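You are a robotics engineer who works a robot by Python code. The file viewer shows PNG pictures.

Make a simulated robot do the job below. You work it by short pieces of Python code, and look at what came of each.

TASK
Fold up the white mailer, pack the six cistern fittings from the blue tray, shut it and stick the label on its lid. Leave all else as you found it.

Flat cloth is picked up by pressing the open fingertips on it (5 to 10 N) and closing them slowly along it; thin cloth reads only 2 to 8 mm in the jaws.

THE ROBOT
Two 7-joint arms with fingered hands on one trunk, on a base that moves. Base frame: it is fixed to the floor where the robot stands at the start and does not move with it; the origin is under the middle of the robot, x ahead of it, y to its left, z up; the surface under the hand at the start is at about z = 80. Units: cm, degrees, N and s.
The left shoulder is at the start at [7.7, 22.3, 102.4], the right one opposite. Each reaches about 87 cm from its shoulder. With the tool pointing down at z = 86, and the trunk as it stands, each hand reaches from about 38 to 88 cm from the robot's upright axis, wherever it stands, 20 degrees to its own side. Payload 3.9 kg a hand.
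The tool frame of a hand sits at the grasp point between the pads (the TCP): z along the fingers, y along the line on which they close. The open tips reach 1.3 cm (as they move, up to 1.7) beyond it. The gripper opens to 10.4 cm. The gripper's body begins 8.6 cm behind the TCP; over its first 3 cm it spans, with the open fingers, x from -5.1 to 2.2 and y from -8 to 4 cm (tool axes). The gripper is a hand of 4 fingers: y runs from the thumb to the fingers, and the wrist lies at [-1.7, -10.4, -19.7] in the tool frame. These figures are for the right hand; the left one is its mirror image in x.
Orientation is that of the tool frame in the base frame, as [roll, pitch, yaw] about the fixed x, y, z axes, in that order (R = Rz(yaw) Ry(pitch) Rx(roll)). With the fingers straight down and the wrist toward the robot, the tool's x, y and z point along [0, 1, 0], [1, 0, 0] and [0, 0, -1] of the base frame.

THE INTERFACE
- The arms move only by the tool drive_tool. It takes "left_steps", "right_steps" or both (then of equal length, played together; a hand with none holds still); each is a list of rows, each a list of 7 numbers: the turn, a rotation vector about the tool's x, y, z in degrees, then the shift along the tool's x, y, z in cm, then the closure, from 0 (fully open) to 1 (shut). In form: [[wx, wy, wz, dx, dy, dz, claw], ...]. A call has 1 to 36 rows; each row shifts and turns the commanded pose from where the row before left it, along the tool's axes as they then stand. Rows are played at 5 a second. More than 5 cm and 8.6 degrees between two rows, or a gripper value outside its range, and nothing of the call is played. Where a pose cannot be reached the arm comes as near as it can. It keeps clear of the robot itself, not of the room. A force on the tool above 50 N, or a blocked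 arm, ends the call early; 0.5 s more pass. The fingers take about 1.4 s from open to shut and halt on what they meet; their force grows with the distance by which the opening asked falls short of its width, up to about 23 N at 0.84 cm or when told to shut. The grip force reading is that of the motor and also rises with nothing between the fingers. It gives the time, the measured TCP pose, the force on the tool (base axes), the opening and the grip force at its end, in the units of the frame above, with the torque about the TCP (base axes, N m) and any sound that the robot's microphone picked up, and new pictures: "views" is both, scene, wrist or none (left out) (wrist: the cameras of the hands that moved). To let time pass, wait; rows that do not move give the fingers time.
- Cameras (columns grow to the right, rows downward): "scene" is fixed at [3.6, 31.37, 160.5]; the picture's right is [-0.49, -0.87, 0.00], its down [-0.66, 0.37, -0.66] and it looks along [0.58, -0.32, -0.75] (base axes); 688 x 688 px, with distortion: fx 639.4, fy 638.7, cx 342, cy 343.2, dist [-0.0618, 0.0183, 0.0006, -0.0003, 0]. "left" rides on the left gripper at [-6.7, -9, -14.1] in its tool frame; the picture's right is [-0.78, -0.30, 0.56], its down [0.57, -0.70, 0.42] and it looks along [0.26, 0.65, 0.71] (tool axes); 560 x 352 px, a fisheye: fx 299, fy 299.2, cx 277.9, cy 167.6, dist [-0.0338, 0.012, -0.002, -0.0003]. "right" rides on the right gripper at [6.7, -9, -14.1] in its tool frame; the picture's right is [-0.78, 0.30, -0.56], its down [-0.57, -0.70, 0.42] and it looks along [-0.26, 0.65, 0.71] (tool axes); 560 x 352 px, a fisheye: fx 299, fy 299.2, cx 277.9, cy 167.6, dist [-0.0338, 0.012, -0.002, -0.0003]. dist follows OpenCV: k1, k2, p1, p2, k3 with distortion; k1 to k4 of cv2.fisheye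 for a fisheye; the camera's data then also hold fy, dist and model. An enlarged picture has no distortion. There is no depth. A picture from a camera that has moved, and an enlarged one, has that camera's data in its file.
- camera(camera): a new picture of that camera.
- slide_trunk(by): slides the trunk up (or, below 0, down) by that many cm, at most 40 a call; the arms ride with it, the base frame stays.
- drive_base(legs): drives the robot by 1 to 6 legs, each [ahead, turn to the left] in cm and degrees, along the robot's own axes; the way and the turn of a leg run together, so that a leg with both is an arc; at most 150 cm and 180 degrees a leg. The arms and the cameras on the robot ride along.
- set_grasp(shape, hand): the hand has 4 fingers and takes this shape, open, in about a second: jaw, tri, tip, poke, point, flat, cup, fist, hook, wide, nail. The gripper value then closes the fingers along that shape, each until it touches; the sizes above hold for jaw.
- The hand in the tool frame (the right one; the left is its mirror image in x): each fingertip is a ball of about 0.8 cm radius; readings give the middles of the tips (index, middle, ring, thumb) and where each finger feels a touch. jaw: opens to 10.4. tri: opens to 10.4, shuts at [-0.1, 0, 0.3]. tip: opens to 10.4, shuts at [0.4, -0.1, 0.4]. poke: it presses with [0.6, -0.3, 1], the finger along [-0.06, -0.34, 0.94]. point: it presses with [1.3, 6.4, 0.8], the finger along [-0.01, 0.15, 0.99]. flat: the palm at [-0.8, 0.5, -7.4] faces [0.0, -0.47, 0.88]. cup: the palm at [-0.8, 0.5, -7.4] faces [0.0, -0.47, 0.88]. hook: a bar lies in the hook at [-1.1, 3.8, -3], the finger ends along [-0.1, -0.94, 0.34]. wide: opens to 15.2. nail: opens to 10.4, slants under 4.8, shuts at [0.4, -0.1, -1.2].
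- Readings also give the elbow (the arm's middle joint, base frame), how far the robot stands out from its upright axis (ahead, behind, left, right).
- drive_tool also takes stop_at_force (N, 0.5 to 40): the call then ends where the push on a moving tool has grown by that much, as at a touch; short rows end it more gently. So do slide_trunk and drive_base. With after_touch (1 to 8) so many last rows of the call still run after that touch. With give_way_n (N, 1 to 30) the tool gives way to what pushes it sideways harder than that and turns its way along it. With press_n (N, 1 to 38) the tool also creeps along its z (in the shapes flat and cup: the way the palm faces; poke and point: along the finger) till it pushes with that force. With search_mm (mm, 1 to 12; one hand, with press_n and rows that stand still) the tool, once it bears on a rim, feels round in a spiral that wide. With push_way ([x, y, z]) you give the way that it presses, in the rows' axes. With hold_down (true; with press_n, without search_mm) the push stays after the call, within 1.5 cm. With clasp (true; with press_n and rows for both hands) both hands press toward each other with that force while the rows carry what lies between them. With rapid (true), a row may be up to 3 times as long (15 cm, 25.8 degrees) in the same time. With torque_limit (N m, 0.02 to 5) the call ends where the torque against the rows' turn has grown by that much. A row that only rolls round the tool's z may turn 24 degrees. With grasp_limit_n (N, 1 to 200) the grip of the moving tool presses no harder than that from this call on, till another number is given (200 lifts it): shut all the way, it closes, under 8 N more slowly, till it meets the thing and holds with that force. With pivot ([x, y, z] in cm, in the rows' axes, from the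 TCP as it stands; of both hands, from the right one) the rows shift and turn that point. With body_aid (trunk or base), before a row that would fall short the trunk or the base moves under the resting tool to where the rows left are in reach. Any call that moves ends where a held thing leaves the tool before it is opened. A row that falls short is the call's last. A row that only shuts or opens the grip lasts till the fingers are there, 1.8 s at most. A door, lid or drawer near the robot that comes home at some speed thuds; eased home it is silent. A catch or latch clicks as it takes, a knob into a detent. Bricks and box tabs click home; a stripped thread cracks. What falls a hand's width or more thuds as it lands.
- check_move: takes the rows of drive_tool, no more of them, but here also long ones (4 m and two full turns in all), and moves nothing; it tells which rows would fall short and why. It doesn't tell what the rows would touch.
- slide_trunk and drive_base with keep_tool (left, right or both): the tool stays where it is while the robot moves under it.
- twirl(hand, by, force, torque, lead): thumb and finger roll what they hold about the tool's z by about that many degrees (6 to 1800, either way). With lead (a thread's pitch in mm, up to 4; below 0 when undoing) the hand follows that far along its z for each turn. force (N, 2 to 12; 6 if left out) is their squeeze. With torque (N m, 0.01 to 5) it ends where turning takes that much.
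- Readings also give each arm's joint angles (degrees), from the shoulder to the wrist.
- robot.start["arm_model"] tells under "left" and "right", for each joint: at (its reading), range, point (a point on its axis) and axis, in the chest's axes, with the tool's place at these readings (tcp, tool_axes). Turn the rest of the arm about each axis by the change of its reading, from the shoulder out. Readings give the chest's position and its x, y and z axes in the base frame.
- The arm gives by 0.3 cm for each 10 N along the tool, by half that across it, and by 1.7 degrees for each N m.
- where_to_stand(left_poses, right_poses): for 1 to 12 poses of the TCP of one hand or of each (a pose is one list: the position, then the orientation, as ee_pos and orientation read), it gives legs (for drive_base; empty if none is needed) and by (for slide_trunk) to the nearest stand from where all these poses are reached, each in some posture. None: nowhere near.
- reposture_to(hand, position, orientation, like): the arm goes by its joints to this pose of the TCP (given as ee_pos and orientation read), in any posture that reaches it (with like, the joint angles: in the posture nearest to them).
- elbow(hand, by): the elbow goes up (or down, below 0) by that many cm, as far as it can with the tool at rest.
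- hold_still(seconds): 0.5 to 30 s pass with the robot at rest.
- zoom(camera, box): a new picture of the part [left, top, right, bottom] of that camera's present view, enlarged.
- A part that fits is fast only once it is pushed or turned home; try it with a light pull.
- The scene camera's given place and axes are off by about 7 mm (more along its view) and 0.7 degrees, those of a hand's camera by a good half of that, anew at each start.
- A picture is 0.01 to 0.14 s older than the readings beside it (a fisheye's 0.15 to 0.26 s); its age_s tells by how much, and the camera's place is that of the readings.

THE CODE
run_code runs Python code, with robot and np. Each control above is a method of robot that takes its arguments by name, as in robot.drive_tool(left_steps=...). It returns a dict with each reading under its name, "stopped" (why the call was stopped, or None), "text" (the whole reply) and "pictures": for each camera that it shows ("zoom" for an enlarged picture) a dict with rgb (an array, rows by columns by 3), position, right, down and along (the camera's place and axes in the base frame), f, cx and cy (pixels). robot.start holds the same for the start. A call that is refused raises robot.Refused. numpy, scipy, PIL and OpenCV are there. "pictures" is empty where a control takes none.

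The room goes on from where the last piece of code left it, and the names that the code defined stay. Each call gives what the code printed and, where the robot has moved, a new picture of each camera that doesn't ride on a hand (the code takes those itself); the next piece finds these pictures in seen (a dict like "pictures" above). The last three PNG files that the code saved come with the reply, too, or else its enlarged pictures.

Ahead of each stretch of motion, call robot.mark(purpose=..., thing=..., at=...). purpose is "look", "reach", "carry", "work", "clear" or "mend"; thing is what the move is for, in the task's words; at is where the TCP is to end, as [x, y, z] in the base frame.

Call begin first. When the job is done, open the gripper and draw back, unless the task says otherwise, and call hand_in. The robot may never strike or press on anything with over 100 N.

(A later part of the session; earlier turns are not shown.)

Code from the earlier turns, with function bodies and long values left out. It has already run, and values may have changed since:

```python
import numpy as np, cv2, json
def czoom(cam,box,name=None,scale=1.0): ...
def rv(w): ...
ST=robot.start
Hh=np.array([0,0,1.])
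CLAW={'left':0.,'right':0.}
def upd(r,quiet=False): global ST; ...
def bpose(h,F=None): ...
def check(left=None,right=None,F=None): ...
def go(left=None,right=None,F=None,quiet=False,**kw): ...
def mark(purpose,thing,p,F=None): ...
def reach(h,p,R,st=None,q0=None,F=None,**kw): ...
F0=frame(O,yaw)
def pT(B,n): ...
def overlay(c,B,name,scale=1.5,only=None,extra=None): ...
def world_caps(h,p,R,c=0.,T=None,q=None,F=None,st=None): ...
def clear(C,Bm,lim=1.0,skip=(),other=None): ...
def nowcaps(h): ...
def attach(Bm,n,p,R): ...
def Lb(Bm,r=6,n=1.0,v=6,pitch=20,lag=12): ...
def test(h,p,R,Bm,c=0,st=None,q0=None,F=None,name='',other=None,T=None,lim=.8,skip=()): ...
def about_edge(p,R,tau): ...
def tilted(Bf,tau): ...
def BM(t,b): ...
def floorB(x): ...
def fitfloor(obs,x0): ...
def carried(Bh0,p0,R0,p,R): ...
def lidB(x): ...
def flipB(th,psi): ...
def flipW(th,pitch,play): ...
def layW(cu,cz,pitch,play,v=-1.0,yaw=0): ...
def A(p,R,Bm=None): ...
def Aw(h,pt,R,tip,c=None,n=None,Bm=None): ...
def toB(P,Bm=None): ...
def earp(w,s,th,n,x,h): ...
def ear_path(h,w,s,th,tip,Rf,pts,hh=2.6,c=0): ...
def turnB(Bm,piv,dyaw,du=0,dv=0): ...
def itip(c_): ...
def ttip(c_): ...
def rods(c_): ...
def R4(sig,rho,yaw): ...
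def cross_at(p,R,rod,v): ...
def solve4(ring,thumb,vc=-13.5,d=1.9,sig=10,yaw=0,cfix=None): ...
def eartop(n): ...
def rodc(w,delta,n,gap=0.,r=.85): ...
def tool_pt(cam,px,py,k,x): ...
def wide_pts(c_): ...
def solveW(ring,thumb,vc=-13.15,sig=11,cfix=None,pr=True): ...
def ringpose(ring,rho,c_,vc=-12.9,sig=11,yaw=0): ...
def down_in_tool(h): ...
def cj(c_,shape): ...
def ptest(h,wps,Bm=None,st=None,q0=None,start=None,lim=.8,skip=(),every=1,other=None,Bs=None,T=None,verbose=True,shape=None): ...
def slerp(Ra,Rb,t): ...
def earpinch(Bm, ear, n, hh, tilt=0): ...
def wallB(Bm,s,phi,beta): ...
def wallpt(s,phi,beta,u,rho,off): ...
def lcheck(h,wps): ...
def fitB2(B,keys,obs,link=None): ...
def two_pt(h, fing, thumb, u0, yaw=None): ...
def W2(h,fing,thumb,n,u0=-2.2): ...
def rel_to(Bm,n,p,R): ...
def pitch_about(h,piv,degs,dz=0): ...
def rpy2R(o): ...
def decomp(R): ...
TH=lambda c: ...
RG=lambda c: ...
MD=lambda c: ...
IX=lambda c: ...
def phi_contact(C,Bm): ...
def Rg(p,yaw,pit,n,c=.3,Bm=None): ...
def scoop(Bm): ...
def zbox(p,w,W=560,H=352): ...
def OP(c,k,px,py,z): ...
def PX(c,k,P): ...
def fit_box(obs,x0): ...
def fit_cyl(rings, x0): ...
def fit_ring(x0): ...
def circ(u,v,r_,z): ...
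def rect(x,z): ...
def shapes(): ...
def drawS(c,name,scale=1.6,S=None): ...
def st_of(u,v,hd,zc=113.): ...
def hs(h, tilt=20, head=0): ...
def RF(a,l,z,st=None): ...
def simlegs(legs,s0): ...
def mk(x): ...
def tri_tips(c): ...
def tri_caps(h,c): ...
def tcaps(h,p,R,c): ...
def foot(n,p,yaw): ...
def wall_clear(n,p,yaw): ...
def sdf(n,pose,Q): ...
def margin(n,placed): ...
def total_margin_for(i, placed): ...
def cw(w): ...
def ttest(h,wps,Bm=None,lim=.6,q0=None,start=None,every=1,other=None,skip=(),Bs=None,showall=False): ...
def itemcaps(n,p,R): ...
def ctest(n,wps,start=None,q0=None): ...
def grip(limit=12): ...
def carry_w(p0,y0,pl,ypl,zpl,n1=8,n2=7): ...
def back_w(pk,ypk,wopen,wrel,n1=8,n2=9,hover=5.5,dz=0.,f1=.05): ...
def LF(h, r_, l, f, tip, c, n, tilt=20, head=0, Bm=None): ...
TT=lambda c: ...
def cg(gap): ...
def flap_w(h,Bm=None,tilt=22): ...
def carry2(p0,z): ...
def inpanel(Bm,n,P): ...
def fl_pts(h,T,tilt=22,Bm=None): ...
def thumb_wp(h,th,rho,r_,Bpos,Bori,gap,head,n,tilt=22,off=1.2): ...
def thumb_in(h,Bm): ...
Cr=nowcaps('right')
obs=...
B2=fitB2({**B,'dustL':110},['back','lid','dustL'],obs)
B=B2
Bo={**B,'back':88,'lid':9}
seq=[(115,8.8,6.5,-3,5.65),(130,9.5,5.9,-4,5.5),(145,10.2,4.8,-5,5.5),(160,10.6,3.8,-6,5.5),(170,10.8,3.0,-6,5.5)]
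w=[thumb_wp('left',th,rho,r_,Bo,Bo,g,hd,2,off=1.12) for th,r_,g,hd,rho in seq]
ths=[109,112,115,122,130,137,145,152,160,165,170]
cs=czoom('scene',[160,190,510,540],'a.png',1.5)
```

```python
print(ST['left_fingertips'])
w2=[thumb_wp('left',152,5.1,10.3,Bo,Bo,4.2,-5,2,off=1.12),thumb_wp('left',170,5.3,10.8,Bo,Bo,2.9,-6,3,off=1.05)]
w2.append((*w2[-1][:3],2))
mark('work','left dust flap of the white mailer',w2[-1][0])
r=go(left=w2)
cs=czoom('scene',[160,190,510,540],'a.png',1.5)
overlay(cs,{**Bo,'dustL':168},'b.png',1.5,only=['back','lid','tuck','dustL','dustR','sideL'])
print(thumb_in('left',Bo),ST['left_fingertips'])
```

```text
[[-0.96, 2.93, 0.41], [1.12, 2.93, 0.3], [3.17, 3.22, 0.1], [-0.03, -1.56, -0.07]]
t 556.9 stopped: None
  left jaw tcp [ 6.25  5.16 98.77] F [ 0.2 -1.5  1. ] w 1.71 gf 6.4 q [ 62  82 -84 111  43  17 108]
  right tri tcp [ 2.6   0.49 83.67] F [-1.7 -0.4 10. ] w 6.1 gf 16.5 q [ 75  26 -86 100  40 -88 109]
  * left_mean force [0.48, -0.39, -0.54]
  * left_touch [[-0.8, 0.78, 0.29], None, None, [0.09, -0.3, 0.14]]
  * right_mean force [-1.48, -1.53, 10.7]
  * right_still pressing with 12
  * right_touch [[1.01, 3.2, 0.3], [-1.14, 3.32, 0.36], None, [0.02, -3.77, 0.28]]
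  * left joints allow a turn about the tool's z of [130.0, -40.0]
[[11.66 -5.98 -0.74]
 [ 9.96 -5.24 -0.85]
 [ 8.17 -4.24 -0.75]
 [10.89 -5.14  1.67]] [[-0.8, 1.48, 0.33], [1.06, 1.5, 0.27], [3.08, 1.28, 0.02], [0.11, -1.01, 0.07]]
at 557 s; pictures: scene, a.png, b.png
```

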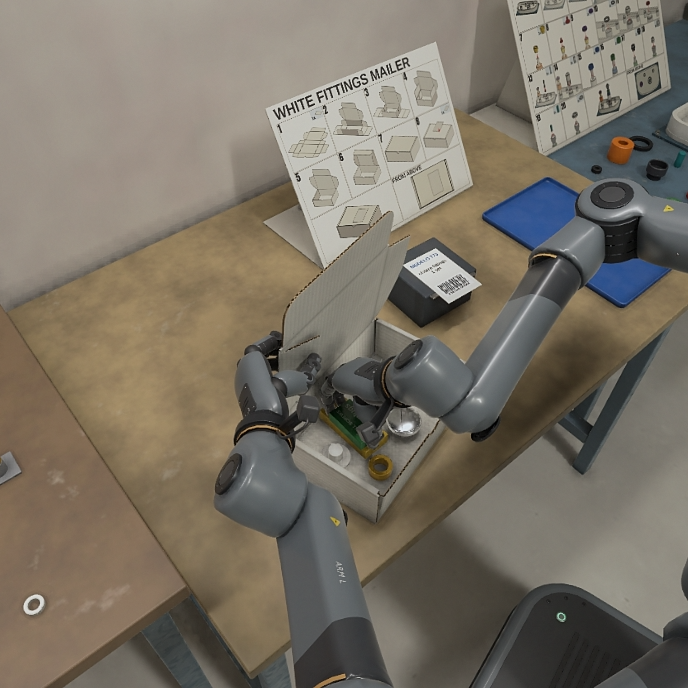

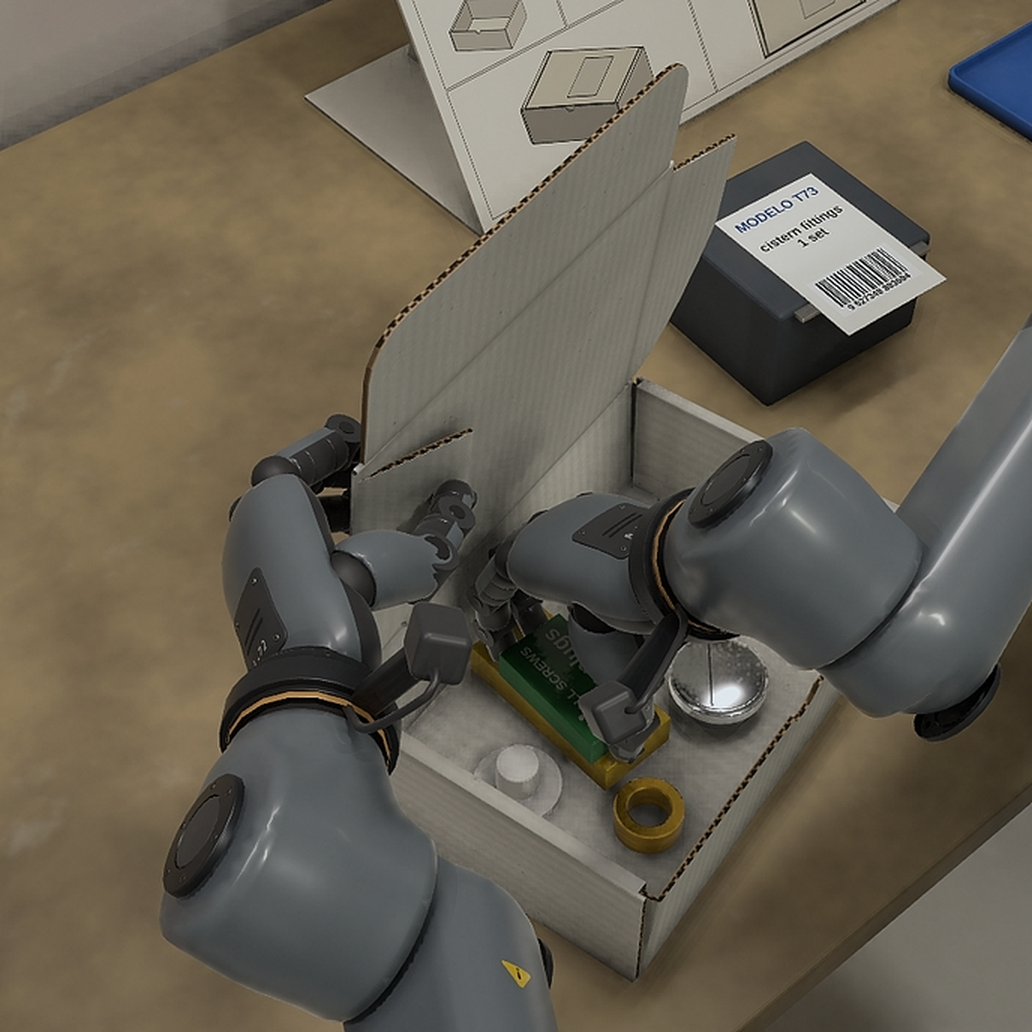

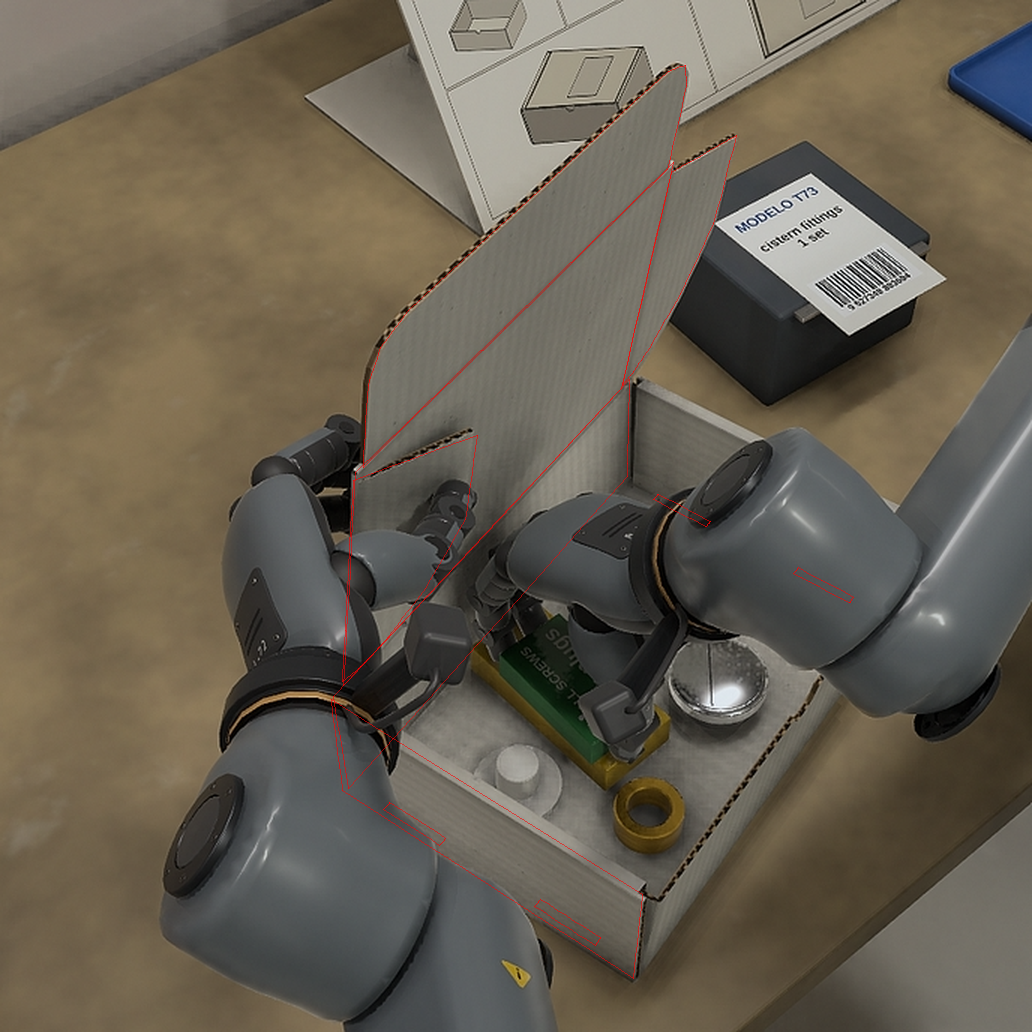

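```python
B={**Bo,'dustL':172}
Rl,tl=pT(B,'lid'); ax=Rl[:,0]
p,R=bpose('left'); T=np.array(ST['left_fingertips']); piv=p+R@T[1]
for d in [0,8,12,16,20,24,28]:
    Q=rv(ax*np.radians(d)); p2=piv+Q@(p-piv); R2=Q@R
    q1,ep,er=reach('left',p2,R2,None,np.array(ST['left_joint angles'],float),F0,qref=np.array(ST['left_joint angles'],float),wq=0.002)
    C=world_caps('left',p2,R2,T=ST['left_fingertips'],q=q1)
    print(d,np.round(R2[:,2],2),np.round(q1).astype(int),clear(C,B,1.0,other=Cr))
```

```text
0 [ 0.19 -0.9  -0.38] [ 63  82 -84 111  44  16 107] idxT/lid:-0.2 ringT/lid:-0.1 midT/lid:-0.0 thT/dustL:0.0 ringT/dustL:0.4 idxT/dustL:0.7 midT/dustL:0.7 thT/lid:0.7 idx2/lid:0.8 th2/dustL:0.9 ring2/lid:0.9
8 [ 0.32 -0.88 -0.36] [ 35  76 -52 116  40   0 104] ringT/lid:-0.3 idxT/lid:-0.1 thT/dustL:-0.1 midT/lid:-0.0 ringT/dustL:0.3 ring2/lid:0.5 midT/dustL:0.7 idx2/lid:0.7 thT/lid:0.7 idxT/dustL:0.8 mid2/lid:0.8 ring2/dustL:0.8 idx1/dustL:0.9 idx1/lid:0.9
12 [ 0.38 -0.85 -0.36] [ 26  71 -42 117  31  -6 109] ringT/lid:-0.4 thT/dustL:-0.1 midT/lid:-0.0 idxT/lid:-0.0 ringT/dustL:0.2 ring2/lid:0.3 idx1/dustL:0.5 idx1/lid:0.5 idx2/lid:0.6 ring2/dustL:0.6 midT/dustL:0.7 mid2/lid:0.7 thT/lid:0.7 idxT/dustL:0.8 palm/dustL:1.0 palm/lid:1.0
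16 [ 0.44 -0.83 -0.35] [ 21  66 -37 119  24 -12 112] ringT/lid:-0.4 thT/dustL:-0.2 midT/lid:-0.0 idxT/lid:0.0 ring2/lid:0.1 ringT/dustL:0.2 idx1/dustL:0.2 idx1/lid:0.2 ring2/dustL:0.4 idx2/lid:0.5 mid2/lid:0.5 thT/lid:0.7 midT/dustL:0.7 mid1/dustL:0.7 mid1/lid:0.7 ring1/dustL:0.8 ring1/lid:0.8 idxT/dustL:0.9 palm/dustL:0.9 palm/lid:0.9 mid2/dustL:1.0
20 [ 0.49 -0.8  -0.34] [ 17  61 -33 120  18 -18 114] ringT/lid:-0.5 thT/dustL:-0.2 idx1/dustL:-0.1 idx1/lid:-0.1 ring2/lid:-0.1 midT/lid:-0.0 idxT/lid:0.1 ringT/dustL:0.1 ring2/dustL:0.2 mid1/dustL:0.4 mid1/lid:0.4 mid2/lid:0.4 idx2/lid:0.4 ring1/dustL:0.5 ring1/lid:0.5 thT/lid:0.6 midT/dustL:0.7 flange/OTHER:0.8 mid2/dustL:0.8 idxT/dustL:0.9 idx2/dustL:0.9 palm/dustL:1.0 palm/lid:1.0
24 [ 0.55 -0.77 -0.33] [ 14  56 -31 121  12 -23 116] ringT/lid:-0.5 idx1/dustL:-0.5 idx1/lid:-0.5 ring2/lid:-0.3 thT/dustL:-0.3 flange/OTHER:-0.3 midT/lid:-0.0 ring2/dustL:-0.0 mid1/dustL:0.0 mid1/lid:0.0 ringT/dustL:0.1 idxT/lid:0.1 ring1/dustL:0.2 ring1/lid:0.2 mid2/lid:0.2 idx2/lid:0.3 thT/lid:0.6 mid2/dustL:0.7 midT/dustL:0.7 idx2/dustL:0.8 idxT/dustL:1.0 idx1/tuck:1.0
28 [ 0.6  -0.73 -0.33] [ 12  51 -29 122   6 -28 117] flange/OTHER:-1.2 idx1/dustL:-0.8 idx1/lid:-0.8 ringT/lid:-0.6 ring2/lid:-0.5 thT/dustL:-0.4 mid1/dustL:-0.3 mid1/lid:-0.3 ring2/dustL:-0.3 ring1/dustL:-0.2 ring1/lid:-0.2 ringT/dustL:-0.1 midT/lid:-0.0 mid2/lid:0.1 idxT/lid:0.2 idx2/lid:0.2 thT/lid:0.5 mid2/dustL:0.5 idx2/dustL:0.6 midT/dustL:0.7 idxT/dustL:0.9 idx1/tuck:0.9
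at 557 s; pictures: none, as the robot has not moved
```

```python
piv=p+R@(T[1]+T[3])/2
w=[]
for d,c in [(4,.95),(8,1),(12,1),(16.5,1)]:
    Q=rv(ax*np.radians(d)); w.append((piv+Q@(p-piv)+Rl[:,2]*(-.2),Q@R,c,1 if d>4 else 2))
w.append((*w[-1][:3],2))
check(left=w)
```

```text
left 7 rows; max step 0.12 max turn 4.5
every row is in reach
left fingertips at the last pose, as now bent (base frame): [[54.0, 9.7, 99.6], [53.8, 10.4, 97.8], [53.2, 11.2, 96.0], [51.8, 8.7, 98.5]]
at 557 s; pictures: scene
```

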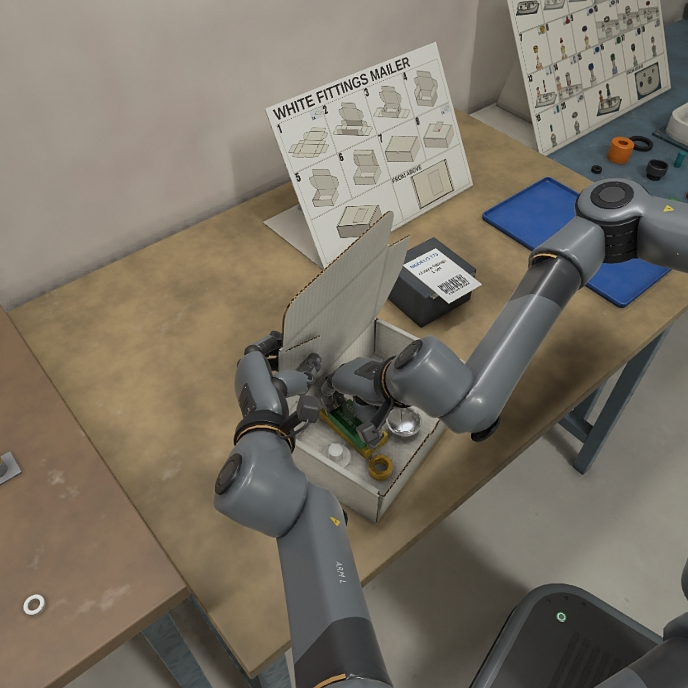

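```python
mark('work','hold the lid of the white mailer',w[-1][0])
r=go(left=w,grasp_limit_n=20,torque_limit=0.35)
cs=czoom('scene',[160,190,510,540],'a.png',1.5)
overlay(cs,{**B,'dustL':177},'b.png',1.5,only=['back','lid','tuck','dustL','dustR','sideL','front'])
print(thumb_in('left',B),ST['left_fingertips']); print(r['text'][-900:])
```

```text
t 558.8 stopped: None
  left jaw tcp [ 6.55  5.33 98.79] F [ 0.5 -0.8  1.2] w 1.32 gf 20.4 q [ 17  60 -29 120  39 -18  94]
  right tri tcp [ 2.62  0.49 83.65] F [-1.2 -1.  11.8] w 6.16 gf 16.2 q [ 75  26 -86 100  40 -88 109]
  * left_mean force [0.93, -1.2, 0.63]
  * left_touch [[-0.81, 0.8, 0.22], [1.09, 0.77, 0.18], [3.05, 0.9, -0.09], [0.22, -0.31, 0.22]]
  * right_mean force [-0.88, -0.67, 11.52]
  * right_still pressing with 12
  * right_touch [[0.94, 3.21, 0.41], [-1.08, 3.25, 0.41], None, [0.03, -3.7, 0.33]]
  * left joints allow a turn about the tool's z of [340.0, -130.0]
[[11.61 -5.53 -1.06]
 [ 9.93 -4.67 -1.04]
 [ 8.14 -3.72 -0.87]
 [10.79 -5.24  1.05]] [[-0.79, 1.3, 0.37], [1.09, 1.42, 0.21], [3.1, 1.41, -0.01], [0.2, -0.73, 0.06]]
 [-1.97, 22.57, 98.96]
right_ee_pos: [49.48, 3.88, 83.65]
right_orientation: [179.7, -0.6, 100.8]
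right_force: [-1.0, -1.2, 11.8]
right_mean force: [-0.88, -0.67, 11.52]
right_still pressing with: 12
right_torque: [-0.01, 0.02, 0.06]
right_grip_width: 6.16
right_finger_force: 16.2
right_shape: tri
right_fingertips: [[1.04, 3.81, 0.41], [-1.09, 3.76, 0.35], [-3.05, -0.44, -6.47], [0.01, -4.26, 0.27]]
right_touch: [[0.94, 3.21, 0.41], [-1.08, 3.25, 0.41], -, [0.03, -3.7, 0.33]]
right_joint angles: [75.3, 26.2, -85.6, 100.1, 39.8, -87.7, 108.9]
right_elbow: [46.59, -34.19, 107.72]
left joints allow a turn about the tool's z of: [340.0, -130.0]
trunk travel left (down, up): [-58.0, 36.0]
robot x, y, heading: [2.11, -26.48, 24.5]
stands out: [65.5, 23.7, 54.0, 31.4]
chest position: [2.16, -26.34, 112.64]
chest axes: [[0.9091, 0.4165, 0.0015], [-0.4165, 0.9091, 0.0005], [-0.0011, -0.001, 1.0]]
at 559 s; pictures: scene, a.png, b.png
```

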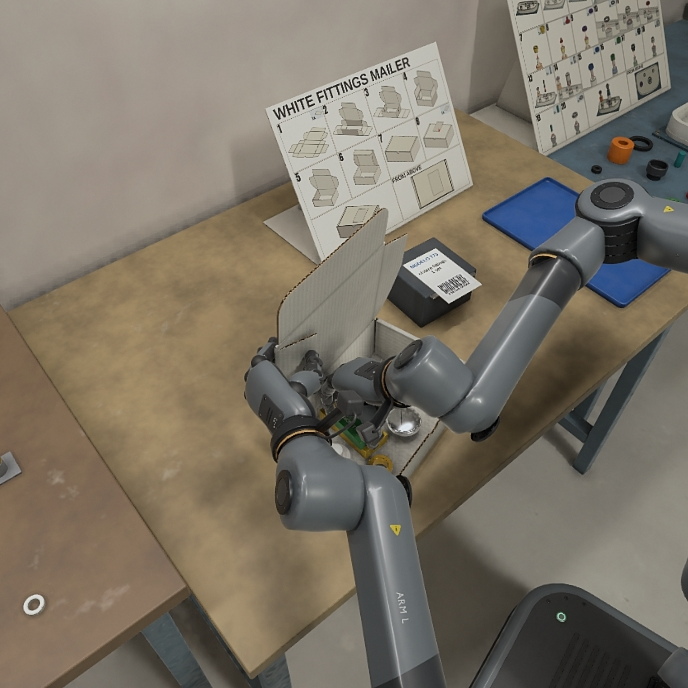

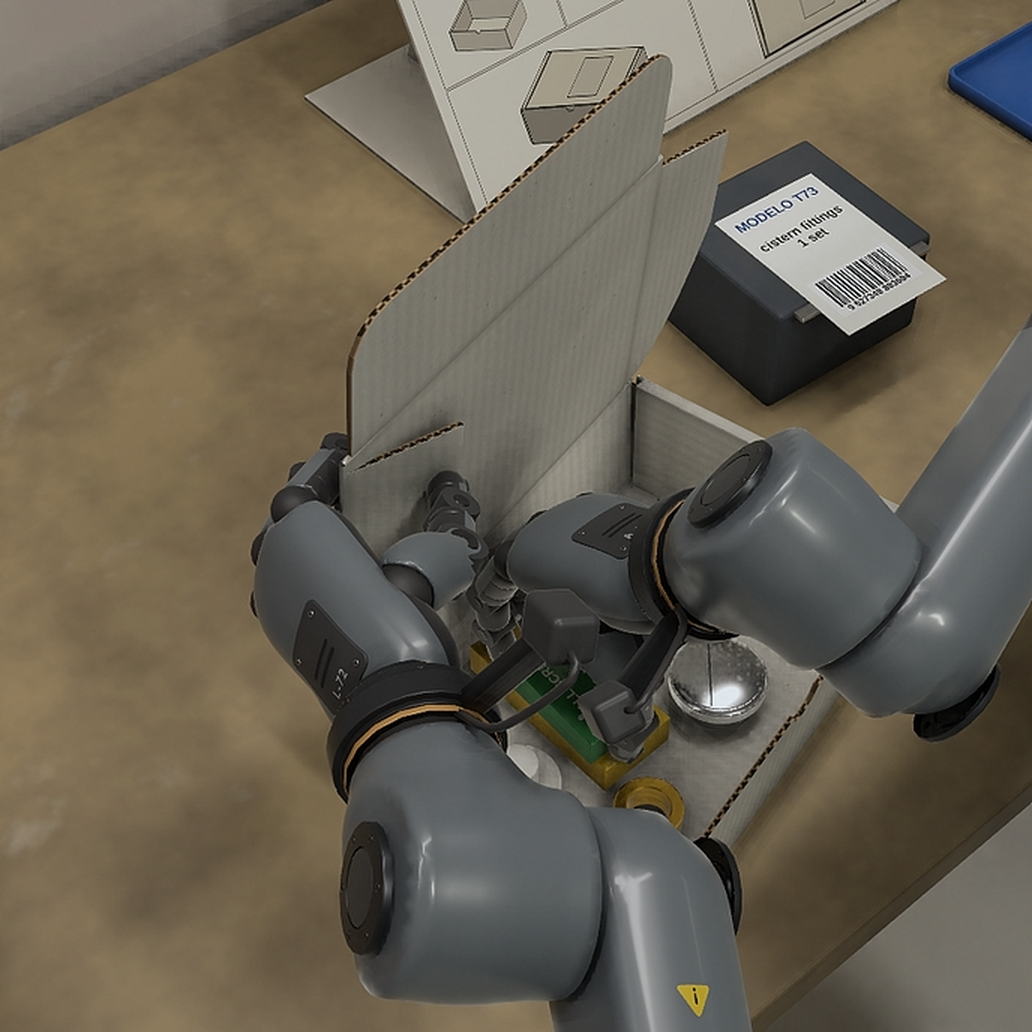

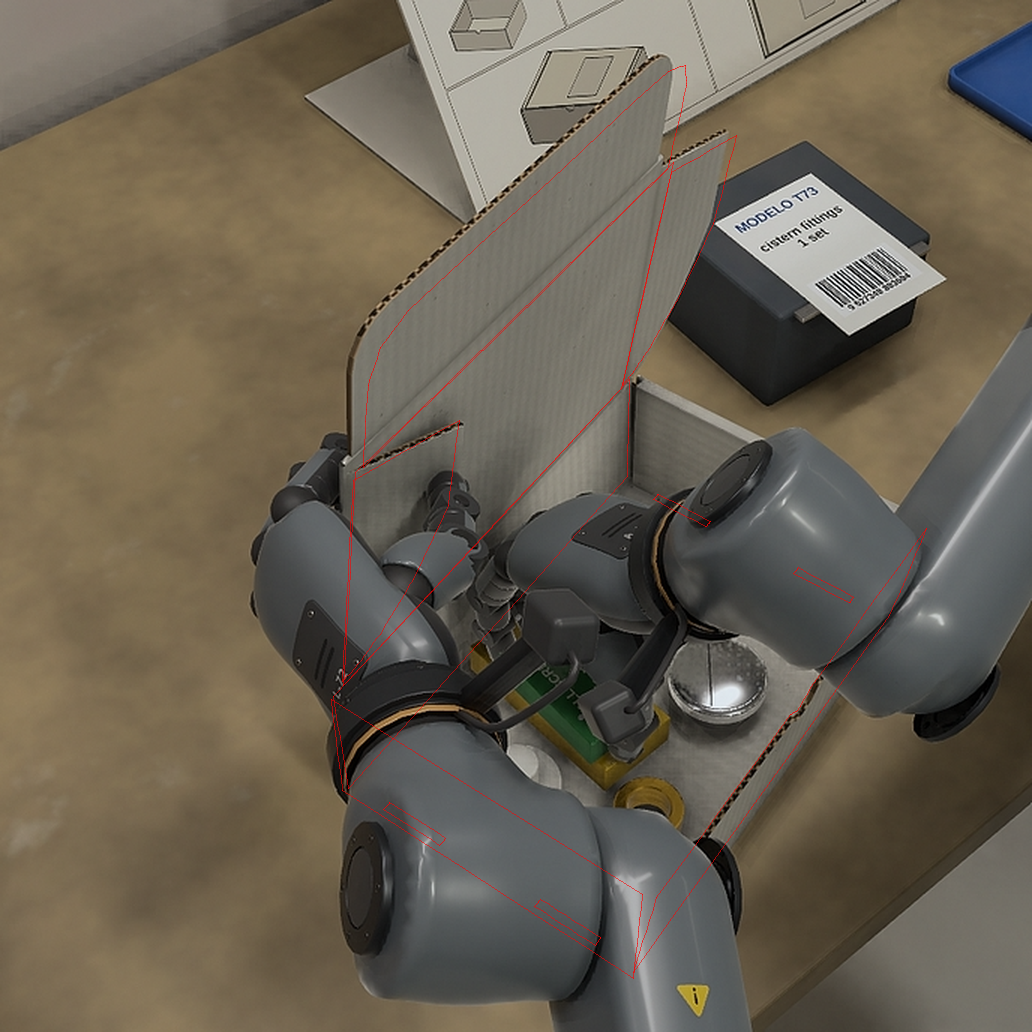

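```python
obs=[(cs,1.5,'lid',32.7,11.72,347,461),(cs,1.5,'dustL',29.6,18.6,463,424),(cs,1.5,'dustR',29.6,-18.6,726,130),(cs,1.5,'lid',32.7,-11.72,661,158)]
B=fitB2({**B,'back':87},['lid','dustL'],obs); print(thumb_in('left',B))
Cl=nowcaps('left')
p,R=bpose('right'); Rb,tb=pT(B,'base'); bu,bv=Rb[:,0],Rb[:,1]
wf=thumb_wp('right',0,5.7,9.5,B,B,10.5,14,1,off=2.2)
print(np.round(wf[0],1),np.round(wf[1],2))
co=cw(7.5)
w=[(p,R,co,1),(p+Hh*3.2-bu*.2,R,co,2),(p+Hh*8-bv*3.5-bu*1.2,R,co,2),(p+Hh*12-bv*10-bu*2,slerp(R,wf[1],.2),.3,2)]
q,P=ttest('right',w,lim=1.5,showall=True,other=Cl,skip=('base','table'))
```

```text
{'lid': 8.22, 'dustL': 170.39} res [2.7 0.5 1.  0.8]
[[11.66 -5.53 -0.56]
 [ 9.97 -4.67 -0.59]
 [ 8.19 -3.72 -0.48]
 [10.77 -5.24  1.52]]
[ 21.  -17.1  98.1] [[-0.09  1.    0.02]
 [ 0.35  0.02  0.94]
 [ 0.93  0.09 -0.35]]
0 [ 2.6  0.5 83.6] [ 82  27 -91 101  45 -84 113]  | idx1/lid:0.8 idx2/lid:0.9 idx2/back:0.9 idx1/back:1.0 idxT/back:1.0 mid1/lid:1.1 mid2/lid:1.2 mid1/back:1.3 mid2/back:1.3
1 [ 2.5  0.5 84.8] [ 86  28 -94 102  48 -82 115]  | idx1/lid:0.8 idx2/lid:0.9 idx2/back:1.1 mid1/lid:1.1 idxT/back:1.2 mid2/lid:1.2 idxT/lid:1.5 mid2/back:1.5
2 [ 2.4  0.4 86.9] [ 91  29 -95 104  53 -82 116]  | idx1/lid:0.7 idx2/lid:0.8 mid1/lid:1.1 mid2/lid:1.2 idxT/lid:1.3 idxT/back:1.4 idx2/back:1.4
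3 [ 2.4 -0.8 89.2] [ 95  33 -95 108  56 -81 116]  | idx1/lid:0.9 idx2/lid:1.0 mid1/lid:1.2 mid2/lid:1.3 idxT/lid:1.4
4 [ 2.4 -3.2 91.6] [ 98  39 -96 114  59 -81 116]  | idx1/lid:1.3 idx2/lid:1.4
5 [ 2.7 -6.2 93.7] [ 95  49 -92 122  55 -79 116]  | 
6 [ 3.3 -9.7 95.6] [ 83  61 -83 130  47 -75 114]  | 
rows 7 end q [ 83  61 -83 130  47 -75 114] max dq 12
at 559 s; pictures: none, as the robot has not moved
```

```python
g=8.2
wf=thumb_wp('right',0,5.7,9.8,B,B,g,14,1,off=2.0); Rf=wf[1]; pf=wf[0]
w=[(p,R,co,1),(p+Hh*3.2-bu*.2,R,co,2),(p+Hh*8-bv*3.5-bu*1.2,R,co,2),(p+Hh*12-bv*9.5-bu*2,slerp(R,Rf,.2),co,2),
   (np.array([7.5,-18,98.]),slerp(R,Rf,.58),cg(g),4),(np.array([14.5,-22,98.5]),slerp(R,Rf,.9),cg(g),3),(pf-bv*4.2+bu*.3,Rf,cg(g),2),(pf-bv*2+bu*.5,Rf,cg(g),1),(pf,Rf,cg(g),2)]
q,P=ttest('right',w,lim=1.5,showall=True,other=Cl,skip=('base','table'))
check(right=w)
```

```text
0 [ 2.6  0.5 83.6] [ 82  27 -91 101  45 -84 113]  | idx1/lid:0.8 idx2/lid:0.9 idx2/back:0.9 idx1/back:1.0 idxT/back:1.0 mid1/lid:1.1 mid2/lid:1.2 mid1/back:1.3 mid2/back:1.3
1 [ 2.5  0.5 84.8] [ 86  28 -94 102  48 -82 115]  | idx1/lid:0.8 idx2/lid:0.9 idx2/back:1.1 mid1/lid:1.1 idxT/back:1.2 mid2/lid:1.2 idxT/lid:1.5 mid2/back:1.5
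2 [ 2.4  0.4 86.9] [ 91  29 -95 104  53 -82 116]  | idx1/lid:0.7 idx2/lid:0.8 mid1/lid:1.1 mid2/lid:1.2 idxT/lid:1.3 idxT/back:1.4 idx2/back:1.4
3 [ 2.4 -0.8 89.2] [ 95  33 -95 108  56 -81 116]  | idx1/lid:0.9 idx2/lid:1.0 mid1/lid:1.2 mid2/lid:1.3 idxT/lid:1.4
4 [ 2.4 -3.2 91.6] [ 98  39 -96 114  59 -81 116]  | idx1/lid:1.3 idx2/lid:1.4
5 [ 2.6 -6.1 94. ] [ 95  49 -92 122  55 -79 116]  | 
6 [ 3.1 -9.2 95.6] [ 84  60 -84 130  48 -75 115]  | 
7 [  3.8 -11.7  96.5] [ 69  67 -71 134  42 -72 110]  | 
8 [  4.8 -14.1  97.2] [ 49  67 -53 135  38 -70 103]  | 
9 [  6.1 -16.2  97.7] [ 32  62 -35 135  37 -67  94]  | 
10 [  7.5 -18.   98. ] [ 21  57 -24 134  38 -62  86]  | idx2/dustR:0.7 idxT/dustR:0.9 mid2/dustR:1.1 midT/dustR:1.3 idx1/dustR:1.4
11 [  9.4 -19.8  98.2] [ 14  53 -16 131  42 -55  80]  | idxT/dustR:-0.5 idx2/dustR:0.5 midT/dustR:0.5
12 [ 11.8 -21.3  98.4] [ 11  51 -12 126  49 -47  73]  | 
13 [ 14.5 -22.   98.5] [ 12  49 -10 120  57 -41  67]  | 
14 [ 18.4 -21.8  98.4] [ 17  46 -11 111  65 -37  60]  | 
15 [ 21.  -21.2  98.3] [ 21  44 -12 104  69 -36  55]  | 
16 [ 20.6 -19.   98.3] [ 22  41 -14 105  63 -36  59]  | 
17 [ 20.2 -18.   98.3] [ 22  40 -14 105  60 -36  61]  | thT/dustR:1.1 th2/dustR:1.2
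18 [ 19.6 -17.2  98.3] [ 22  39 -15 106  58 -36  62]  | th2/dustR:0.4 thT/dustR:0.5
rows 19 end q [ 22  39 -15 106  58 -36  62] max dq 20
right 19 rows; max step 3.95 max turn 8.57
every row is in reach
right fingertips at the last pose, as now bent (base frame): [[73.0, -9.0, 98.7], [73.3, -9.7, 96.7], [70.6, -17.5, 97.1], [65.3, -11.0, 97.1]]
at 559 s; pictures: scene
```

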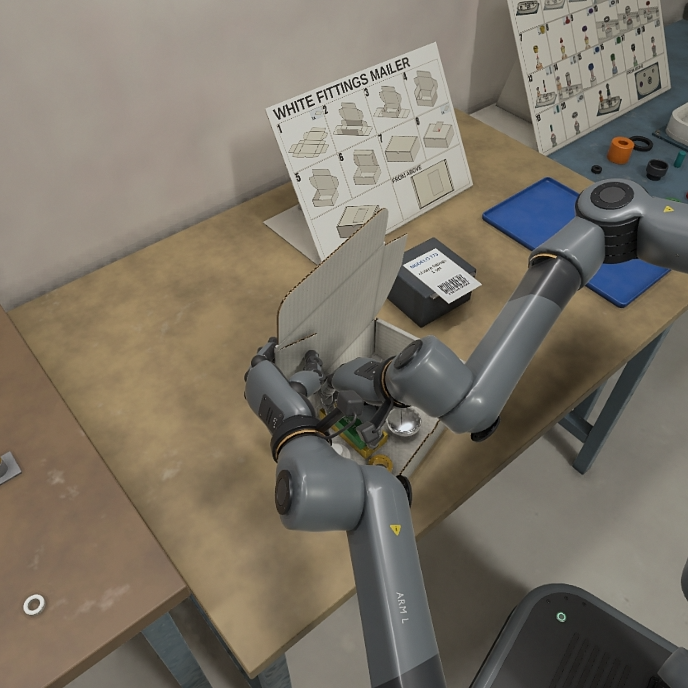

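```python
g=9.5
wf=thumb_wp('right',0,5.7,9.8,B,B,g,19,1,off=1.9); Rf=wf[1]; pf=wf[0]
w=[(p,R,co,1),(p+Hh*3.2-bu*.2,R,co,2),(p+Hh*8-bv*3.5-bu*1.2,R,co,2),(p+Hh*12-bv*10-bu*2.5,slerp(R,Rf,.2),co,2),
   (np.array([5.6,-20,98.]),slerp(R,Rf,.56),cg(g),4),(np.array([13.5,-23.2,98.5]),slerp(R,Rf,.85),cg(g),3),(pf-bv*4.2+bu*.2,Rf,cg(g),2),(pf-bv*2+bu*.6,Rf,cg(g),1),(pf,Rf,cg(g),2)]
q,P=ttest('right',w,lim=1.5,other=Cl,skip=('base','table'))
seq=[(15,9.8,9.5,18),(32,9.8,9.5,15),(50,9.8,9.5,11),(68,9.8,9.5,7),(85,9.8,9.5,2),(100,9.9,8.5,-1),(115,10,6.9,-3),(130,10.2,5.9,-4),(145,10.4,4.8,-5),(158,10.6,3.8,-5)]
w2=[thumb_wp('right',th,5.5,r_,B,B,g_,hd,2,off=1.1) for th,r_,g_,hd in seq]
ths=np.interp(np.arange(1,21)/2,np.arange(11),[0]+[s[0] for s in seq])
q,P=ttest('right',w2,lim=.8,other=Cl,skip=('base','table'),q0=q,start=(pf,Rf),Bs=lambda i:{**B,'dustR':ths[i]},showall=True)
check(right=w)
```

```text
0 [ 2.6  0.5 83.6] [ 82  27 -91 101  45 -84 113]  | idx1/lid:0.8 idx2/lid:0.9 idx2/back:0.9 idx1/back:1.0 idxT/back:1.0 mid1/lid:1.1 mid2/lid:1.2 mid1/back:1.3 mid2/back:1.3
1 [ 2.5  0.5 84.8] [ 86  28 -94 102  48 -82 115]  | idx1/lid:0.8 idx2/lid:0.9 idx2/back:1.1 mid1/lid:1.1 idxT/back:1.2 mid2/lid:1.2 idxT/lid:1.5 mid2/back:1.5
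2 [ 2.4  0.4 86.9] [ 91  29 -95 104  53 -82 116]  | idx1/lid:0.7 idx2/lid:0.8 mid1/lid:1.1 mid2/lid:1.2 idxT/lid:1.3 idxT/back:1.4 idx2/back:1.4
3 [ 2.4 -0.8 89.2] [ 95  33 -95 108  56 -81 116]  | idx1/lid:0.9 idx2/lid:1.0 mid1/lid:1.2 mid2/lid:1.3 idxT/lid:1.4
4 [ 2.4 -3.2 91.6] [ 98  39 -96 114  59 -81 116]  | idx1/lid:1.3 idx2/lid:1.4
17 [ 20.8 -18.4  98.3] [ 20  28  -7 106  48 -43  61]  | thT/dustR:1.1 th2/dustR:1.2
18 [ 20.2 -17.7  98.3] [ 19  27  -9 107  46 -43  63]  | th2/dustR:0.3 thT/dustR:0.4
rows 19 end q [ 19  27  -9 107  46 -43  63] max dq 26
0 [ 19.  -17.9  98.2] [ 18  28  -9 110  47 -43  63]  | 
1 [ 18.  -18.1  98.1] [ 16  29  -9 112  47 -42  64]  | thT/dustR:0.1 th2/dustR:0.1
2 [ 17.1 -18.   98. ] [ 15  30  -9 113  49 -42  63]  | thT/dustR:0.1 th2/dustR:0.4
3 [ 16.3 -17.9  98. ] [ 15  32  -9 114  52 -42  62]  | thT/dustR:0.2 th2/dustR:0.7
4 [ 15.5 -17.6  97.9] [ 14  33  -9 115  54 -42  60]  | thT/dustR:0.2
5 [ 14.7 -17.1  97.8] [ 14  34 -10 115  57 -43  58]  | thT/dustR:0.2
6 [ 13.9 -16.5  97.8] [ 14  34 -10 116  59 -43  57]  | thT/dustR:0.2
7 [ 13.2 -15.8  97.7] [ 15  34 -11 116  61 -44  55]  | thT/dustR:0.2
8 [ 12.6 -15.   97.7] [ 16  35 -11 115  64 -44  53]  | thT/dustR:0.2
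9 [ 12.  -14.1  97.7] [ 17  35 -12 115  67 -45  51]  | thT/dustR:0.2
10 [ 11.5 -13.4  97.7] [ 17  35 -12 115  68 -46  50]  | thT/dustR:0.2
11 [ 10.9 -12.7  97.7] [ 18  34 -13 115  69 -46  49]  | thT/dustR:0.2
12 [ 10.3 -12.   97.7] [ 18  34 -13 115  69 -47  49]  | thT/dustR:0.2
13 [  9.9 -11.4  97.8] [ 19  34 -14 115  69 -47  49]  | thT/dustR:0.2 idxT/lid:0.5 midT/lid:0.6
14 [  9.7 -10.7  97.8] [ 19  33 -15 115  68 -47  49]  | thT/dustR:0.2 idxT/lid:0.2 midT/lid:0.2 idx2/lid:0.7
15 [  9.5 -10.   98. ] [ 20  33 -16 115  68 -47  49]  | idxT/lid:0.0 midT/lid:0.1 thT/dustR:0.2 ring2/lid:0.6 ring2/dustR:0.6 idx2/lid:0.6 ringT/lid:0.8 ringT/dustR:0.8 mid2/lid:0.8
16 [ 9.5 -9.4 98.1] [ 21  33 -16 114  68 -47  49]  | ring2/lid:-0.1 ring2/dustR:-0.1 idxT/lid:-0.1 midT/lid:-0.0 thT/dustR:0.1 ringT/dustR:0.2 ringT/lid:0.2 idx2/lid:0.6 mid2/lid:0.8
17 [ 9.5 -8.8 98.2] [ 22  32 -17 113  68 -47  49]  | ring2/lid:-0.7 ring2/dustR:-0.7 ringT/dustR:-0.3 ringT/lid:-0.2 idxT/lid:-0.2 midT/lid:-0.1 thT/dustR:0.2 idx2/lid:0.6 mid2/lid:0.7
18 [ 9.6 -8.4 98.3] [ 23  32 -17 113  67 -47  50]  | ring2/lid:-0.9 ring2/dustR:-0.9 ringT/dustR:-0.7 ringT/lid:-0.5 idxT/lid:-0.2 midT/lid:-0.2 thT/dustR:0.2 idx2/lid:0.6 mid2/lid:0.7
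19 [ 9.8 -8.  98.5] [ 23  32 -18 112  67 -47  50]  | ring2/dustR:-1.0 ring2/lid:-0.9 ringT/dustR:-0.9 ringT/lid:-0.7 idxT/lid:-0.2 midT/lid:-0.2 thT/dustR:0.2 idx2/lid:0.7 mid2/lid:0.8
rows 20 end q [ 23  32 -18 112  67 -47  50] max dq 3
right 19 rows; max step 4.8 max turn 8.56
every row is in reach
right fingertips at the last pose, as now bent (base frame): [[73.7, -9.6, 98.7], [74.0, -10.3, 96.8], [70.5, -17.9, 97.1], [65.8, -11.0, 97.1]]
at 559 s; pictures: scene
```

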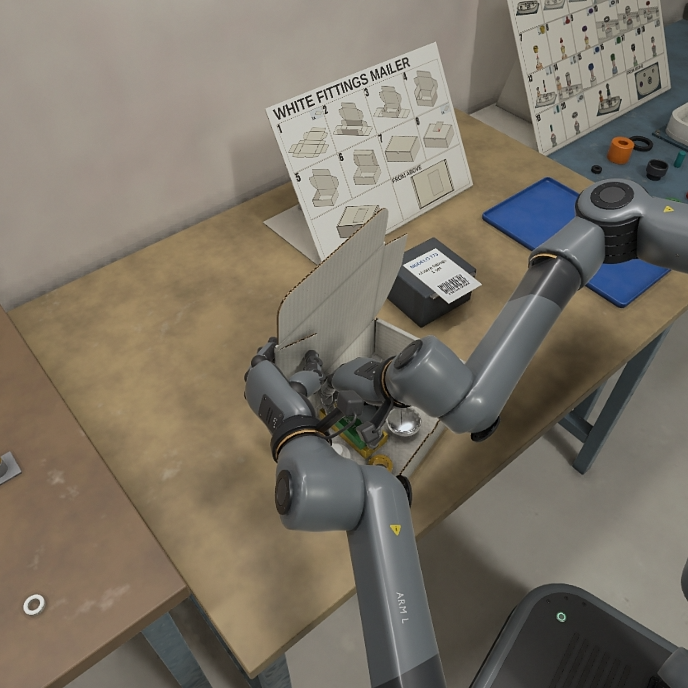

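```python
g=10.5
wf=thumb_wp('right',0,5.7,9.8,B,B,g,16,1,off=1.9); Rf=wf[1]; pf=wf[0]
wa=[(p,R,co,1),(p+Hh*3.2-bu*.2,R,co,2),(p+Hh*8-bv*3.5-bu*1.2,R,co,2),(p+Hh*12-bv*10-bu*2.5,slerp(R,Rf,.19),co,2),(np.array([5.0,-20,98.]),slerp(R,Rf,.54),.1,4)]
mark('clear','green carton, a cistern fitting',wa[-1][0])
r=go(right=wa,grasp_limit_n=200)
if not r['stopped']:
    mark('reach','right dust flap of the white mailer',pf)
    upd(robot.set_grasp(shape='jaw',hand='right')); CLAW['right']=0
cs=czoom('scene',[160,190,510,540],'a.png',1.5)
```

```text
t 562.3 stopped: None
  left jaw tcp [ 6.77  5.46 98.66] F [-0.   0.4  3.5] w 1.38 gf 20.2 q [ 17  60 -29 120  39 -18  94]
  right tri tcp [  5.1  -19.8   97.36] F [-0.6  0.5  0. ] w 9.24 gf 0.1 q [ 43  91 -56 141  34 -42 115]
  * left_touch [[-0.83, 0.72, 0.2], [1.09, 0.83, 0.21], [3.04, 0.74, 0.0], [0.11, -0.24, 0.35]]
  * right joints allow a turn about the tool's z of [90.0, -360.0]
t 563.2 stopped: None
  left jaw tcp [ 6.78  5.45 98.66] F [-0.4  0.6  3.3] w 1.38 gf 19.8 q [ 17  60 -29 120  39 -18  94]
  right jaw tcp [  5.11 -19.78  97.33] F [ 0.3 -0.1  1. ] w 10.35 gf 0.0 q [ 44  90 -56 141  34 -42 115]
  * left_touch [[-0.73, 0.65, 0.17], [1.03, 0.84, 0.23], [3.02, 0.83, -0.12], [0.06, -0.27, 0.35]]
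at 563 s; pictures: scene, a.png
```

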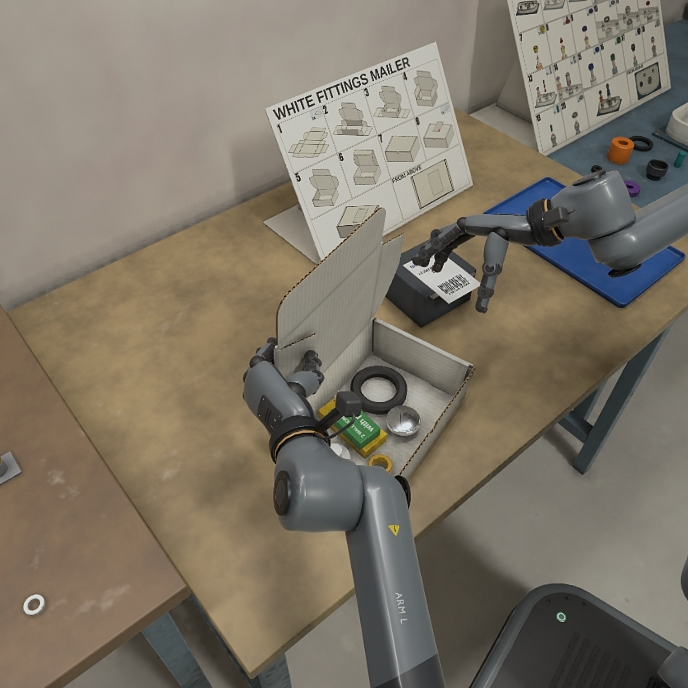

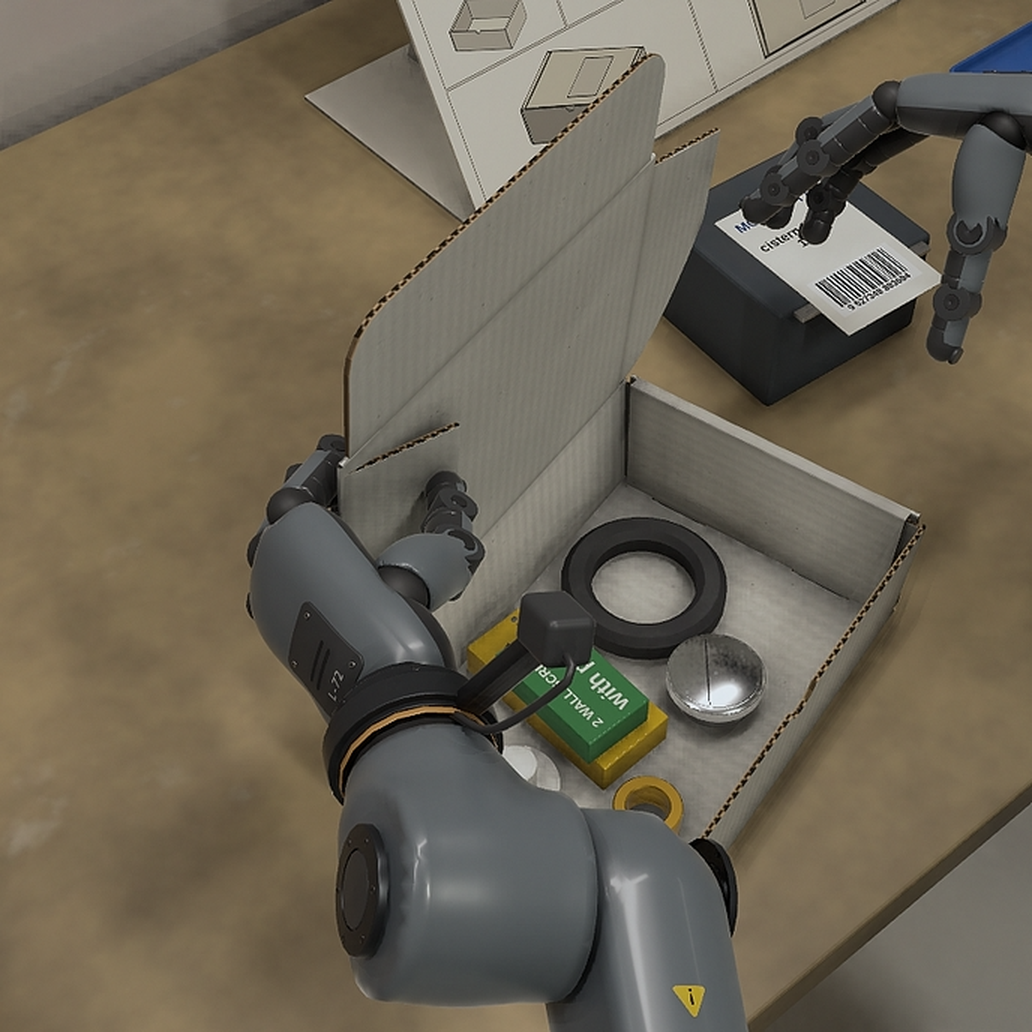

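```python
obs=[(cs,1.5,'lid',32.7,11.72,344,463),(cs,1.5,'dustL',29.6,18.6,458,425),(cs,1.5,'dustR',29.6,-18.6,718,129),(cs,1.5,'lid',32.7,-11.72,654,156),(cs,1.5,'front',-16.28,-12.5,924,525),(cs,1.5,'base',8.42,-11.9,626,477),(cs,1.5,'lid',16.3,-11.72,624,381)]
B=fitB2(B,['u','v','yaw','back','lid','dustL'],obs); print(thumb_in('left',B))
overlay(cs,B,'b.png',1.5,only=['back','lid','tuck','dustL','dustR','sideL','front','sideR','inR'])
Cl=nowcaps('left'); Rb,tb=pT(B,'base'); bu,bv=Rb[:,0],Rb[:,1]
p,R=bpose('right')
g=10.5
wf=thumb_wp('right',0,5.7,9.8,B,B,g,17,1,off=1.9); Rf=wf[1]; pf=wf[0]
w=[(np.array([8.5,-22.3,98.]),slerp(R,Rf,.35),cg(g),2),(np.array([14.5,-23.2,98.5]),slerp(R,Rf,.72),cg(g),2),(pf-bv*4.2+bu*.2,Rf,cg(g),2),(pf-bv*2+bu*.6,Rf,cg(g),1),(pf,Rf,cg(g),2)]
seq=[(15,9.8,10.5,16),(32,9.8,10.5,14),(50,9.8,10.5,11),(68,9.8,10.2,7),(85,9.8,9.6,2),(100,9.9,8.5,-1),(115,10,7.0,-3),(130,10.2,6.1,-4),(145,10.4,5.0,-5),(158,10.6,4.1,-5)]
w2=[thumb_wp('right',th,5.5,r_,B,B,g_,hd,1,off=1.1) for th,r_,g_,hd in seq]
ths=[0]*9+[s[0] for s in seq]
q,P=ttest('right',w+w2,lim=1.2,other=Cl,skip=('base','table'),Bs=lambda i:{**B,'dustR':ths[i]},showall=True)
check(right=w+w2)
```

```text
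{'u': 1.43, 'v': -3.0, 'yaw': 15.71, 'back': 87.57, 'lid': 6.35, 'dustL': 170.81} res [1.2 2.3 2.1 2.2 2.5 4.2 3.2]
[[11.5  -5.44 -0.78]
 [ 9.76 -4.68 -0.74]
 [ 8.02 -3.65 -0.8 ]
 [10.51 -5.13  1.45]]
0 [  6.7 -21.2  97.7] [ 30  90 -44 137  34 -35 113]  | 
1 [  8.5 -22.3  98. ] [ 22  89 -37 133  34 -28 112]  | 
2 [ 11.2 -22.9  98.3] [ 20  84 -34 127  37 -22 109]  | 
3 [ 14.5 -23.2  98.5] [ 21  79 -35 120  43 -17 103]  | 
4 [ 19.3 -22.6  98.4] [ 30  74 -41 110  53 -11  94]  | 
5 [ 22.3 -21.3  98.2] [ 37  70 -46 103  60  -8  89]  | 
6 [ 22.1 -19.1  98.2] [ 34  64 -41 102  55 -13  89]  | 
7 [ 21.7 -17.9  98.2] [ 33  60 -38 103  52 -16  89]  | 
8 [ 21.  -17.4  98.2] [ 31  58 -35 104  50 -18  88]  | th2/dustR:0.6 thT/dustR:0.7
9 [ 18.8 -17.8  98.1] [ 26  59 -32 109  50 -19  88]  | thT/dustR:0.2 th2/dustR:0.4
10 [ 17.2 -17.7  98. ] [ 25  60 -32 111  53 -19  85]  | thT/dustR:0.2 th2/dustR:0.9
11 [ 15.4 -17.   97.9] [ 25  63 -34 114  58 -17  82]  | thT/dustR:0.2
12 [ 13.8 -15.7  97.8] [ 28  65 -37 115  65 -16  77]  | thT/dustR:0.2
13 [ 12.3 -14.1  97.7] [ 31  65 -38 115  79 -17  64]  | thT/dustR:0.2
14 [ 11.1 -12.7  97.8] [ 31  63 -37 115  83 -20  59]  | thT/dustR:0.2
15 [ 10.2 -11.4  97.8] [ 32  61 -37 115  83 -22  58]  | thT/dustR:0.2 idxT/lid:0.6 midT/lid:0.7 ringT/lid:0.7 ringT/dustR:0.7 idx2/lid:1.0 idx2/dustR:1.0 midT/dustR:1.0 idxT/dustR:1.2
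16 [  9.8 -10.   98. ] [ 33  59 -37 115  81 -24  58]  | thT/dustR:0.2 idxT/lid:0.2 midT/lid:0.3 ringT/lid:0.4 idx2/lid:0.8 ringT/dustR:0.9 mid2/lid:0.9 ring2/lid:1.0 ring2/dustR:1.0 mid2/dustR:1.1
17 [ 9.8 -8.8 98.3] [ 34  56 -37 113  81 -25  58]  | idxT/lid:-0.0 midT/lid:0.0 ringT/lid:0.1 thT/dustR:0.2 idx2/lid:0.7 mid2/lid:0.9 ring2/lid:1.0 ring2/dustR:1.2
18 [10.1 -7.9 98.5] [ 35  54 -37 112  79 -26  59]  | idxT/lid:0.1 midT/lid:0.1 thT/dustR:0.2 ringT/lid:0.2 idx2/lid:0.9 mid2/lid:1.1 ring2/lid:1.1
rows 19 end q [ 35  54 -37 112  79 -26  59] max dq 14
right 19 rows; max step 4.8 max turn 6.08
every row is in reach
right fingertips at the last pose, as now bent (base frame): [[62.9, 0.3, 100.0], [63.5, -0.3, 97.8], [63.4, -1.5, 95.7], [53.2, -6.3, 98.1]]
at 563 s; pictures: scene, b.png
```

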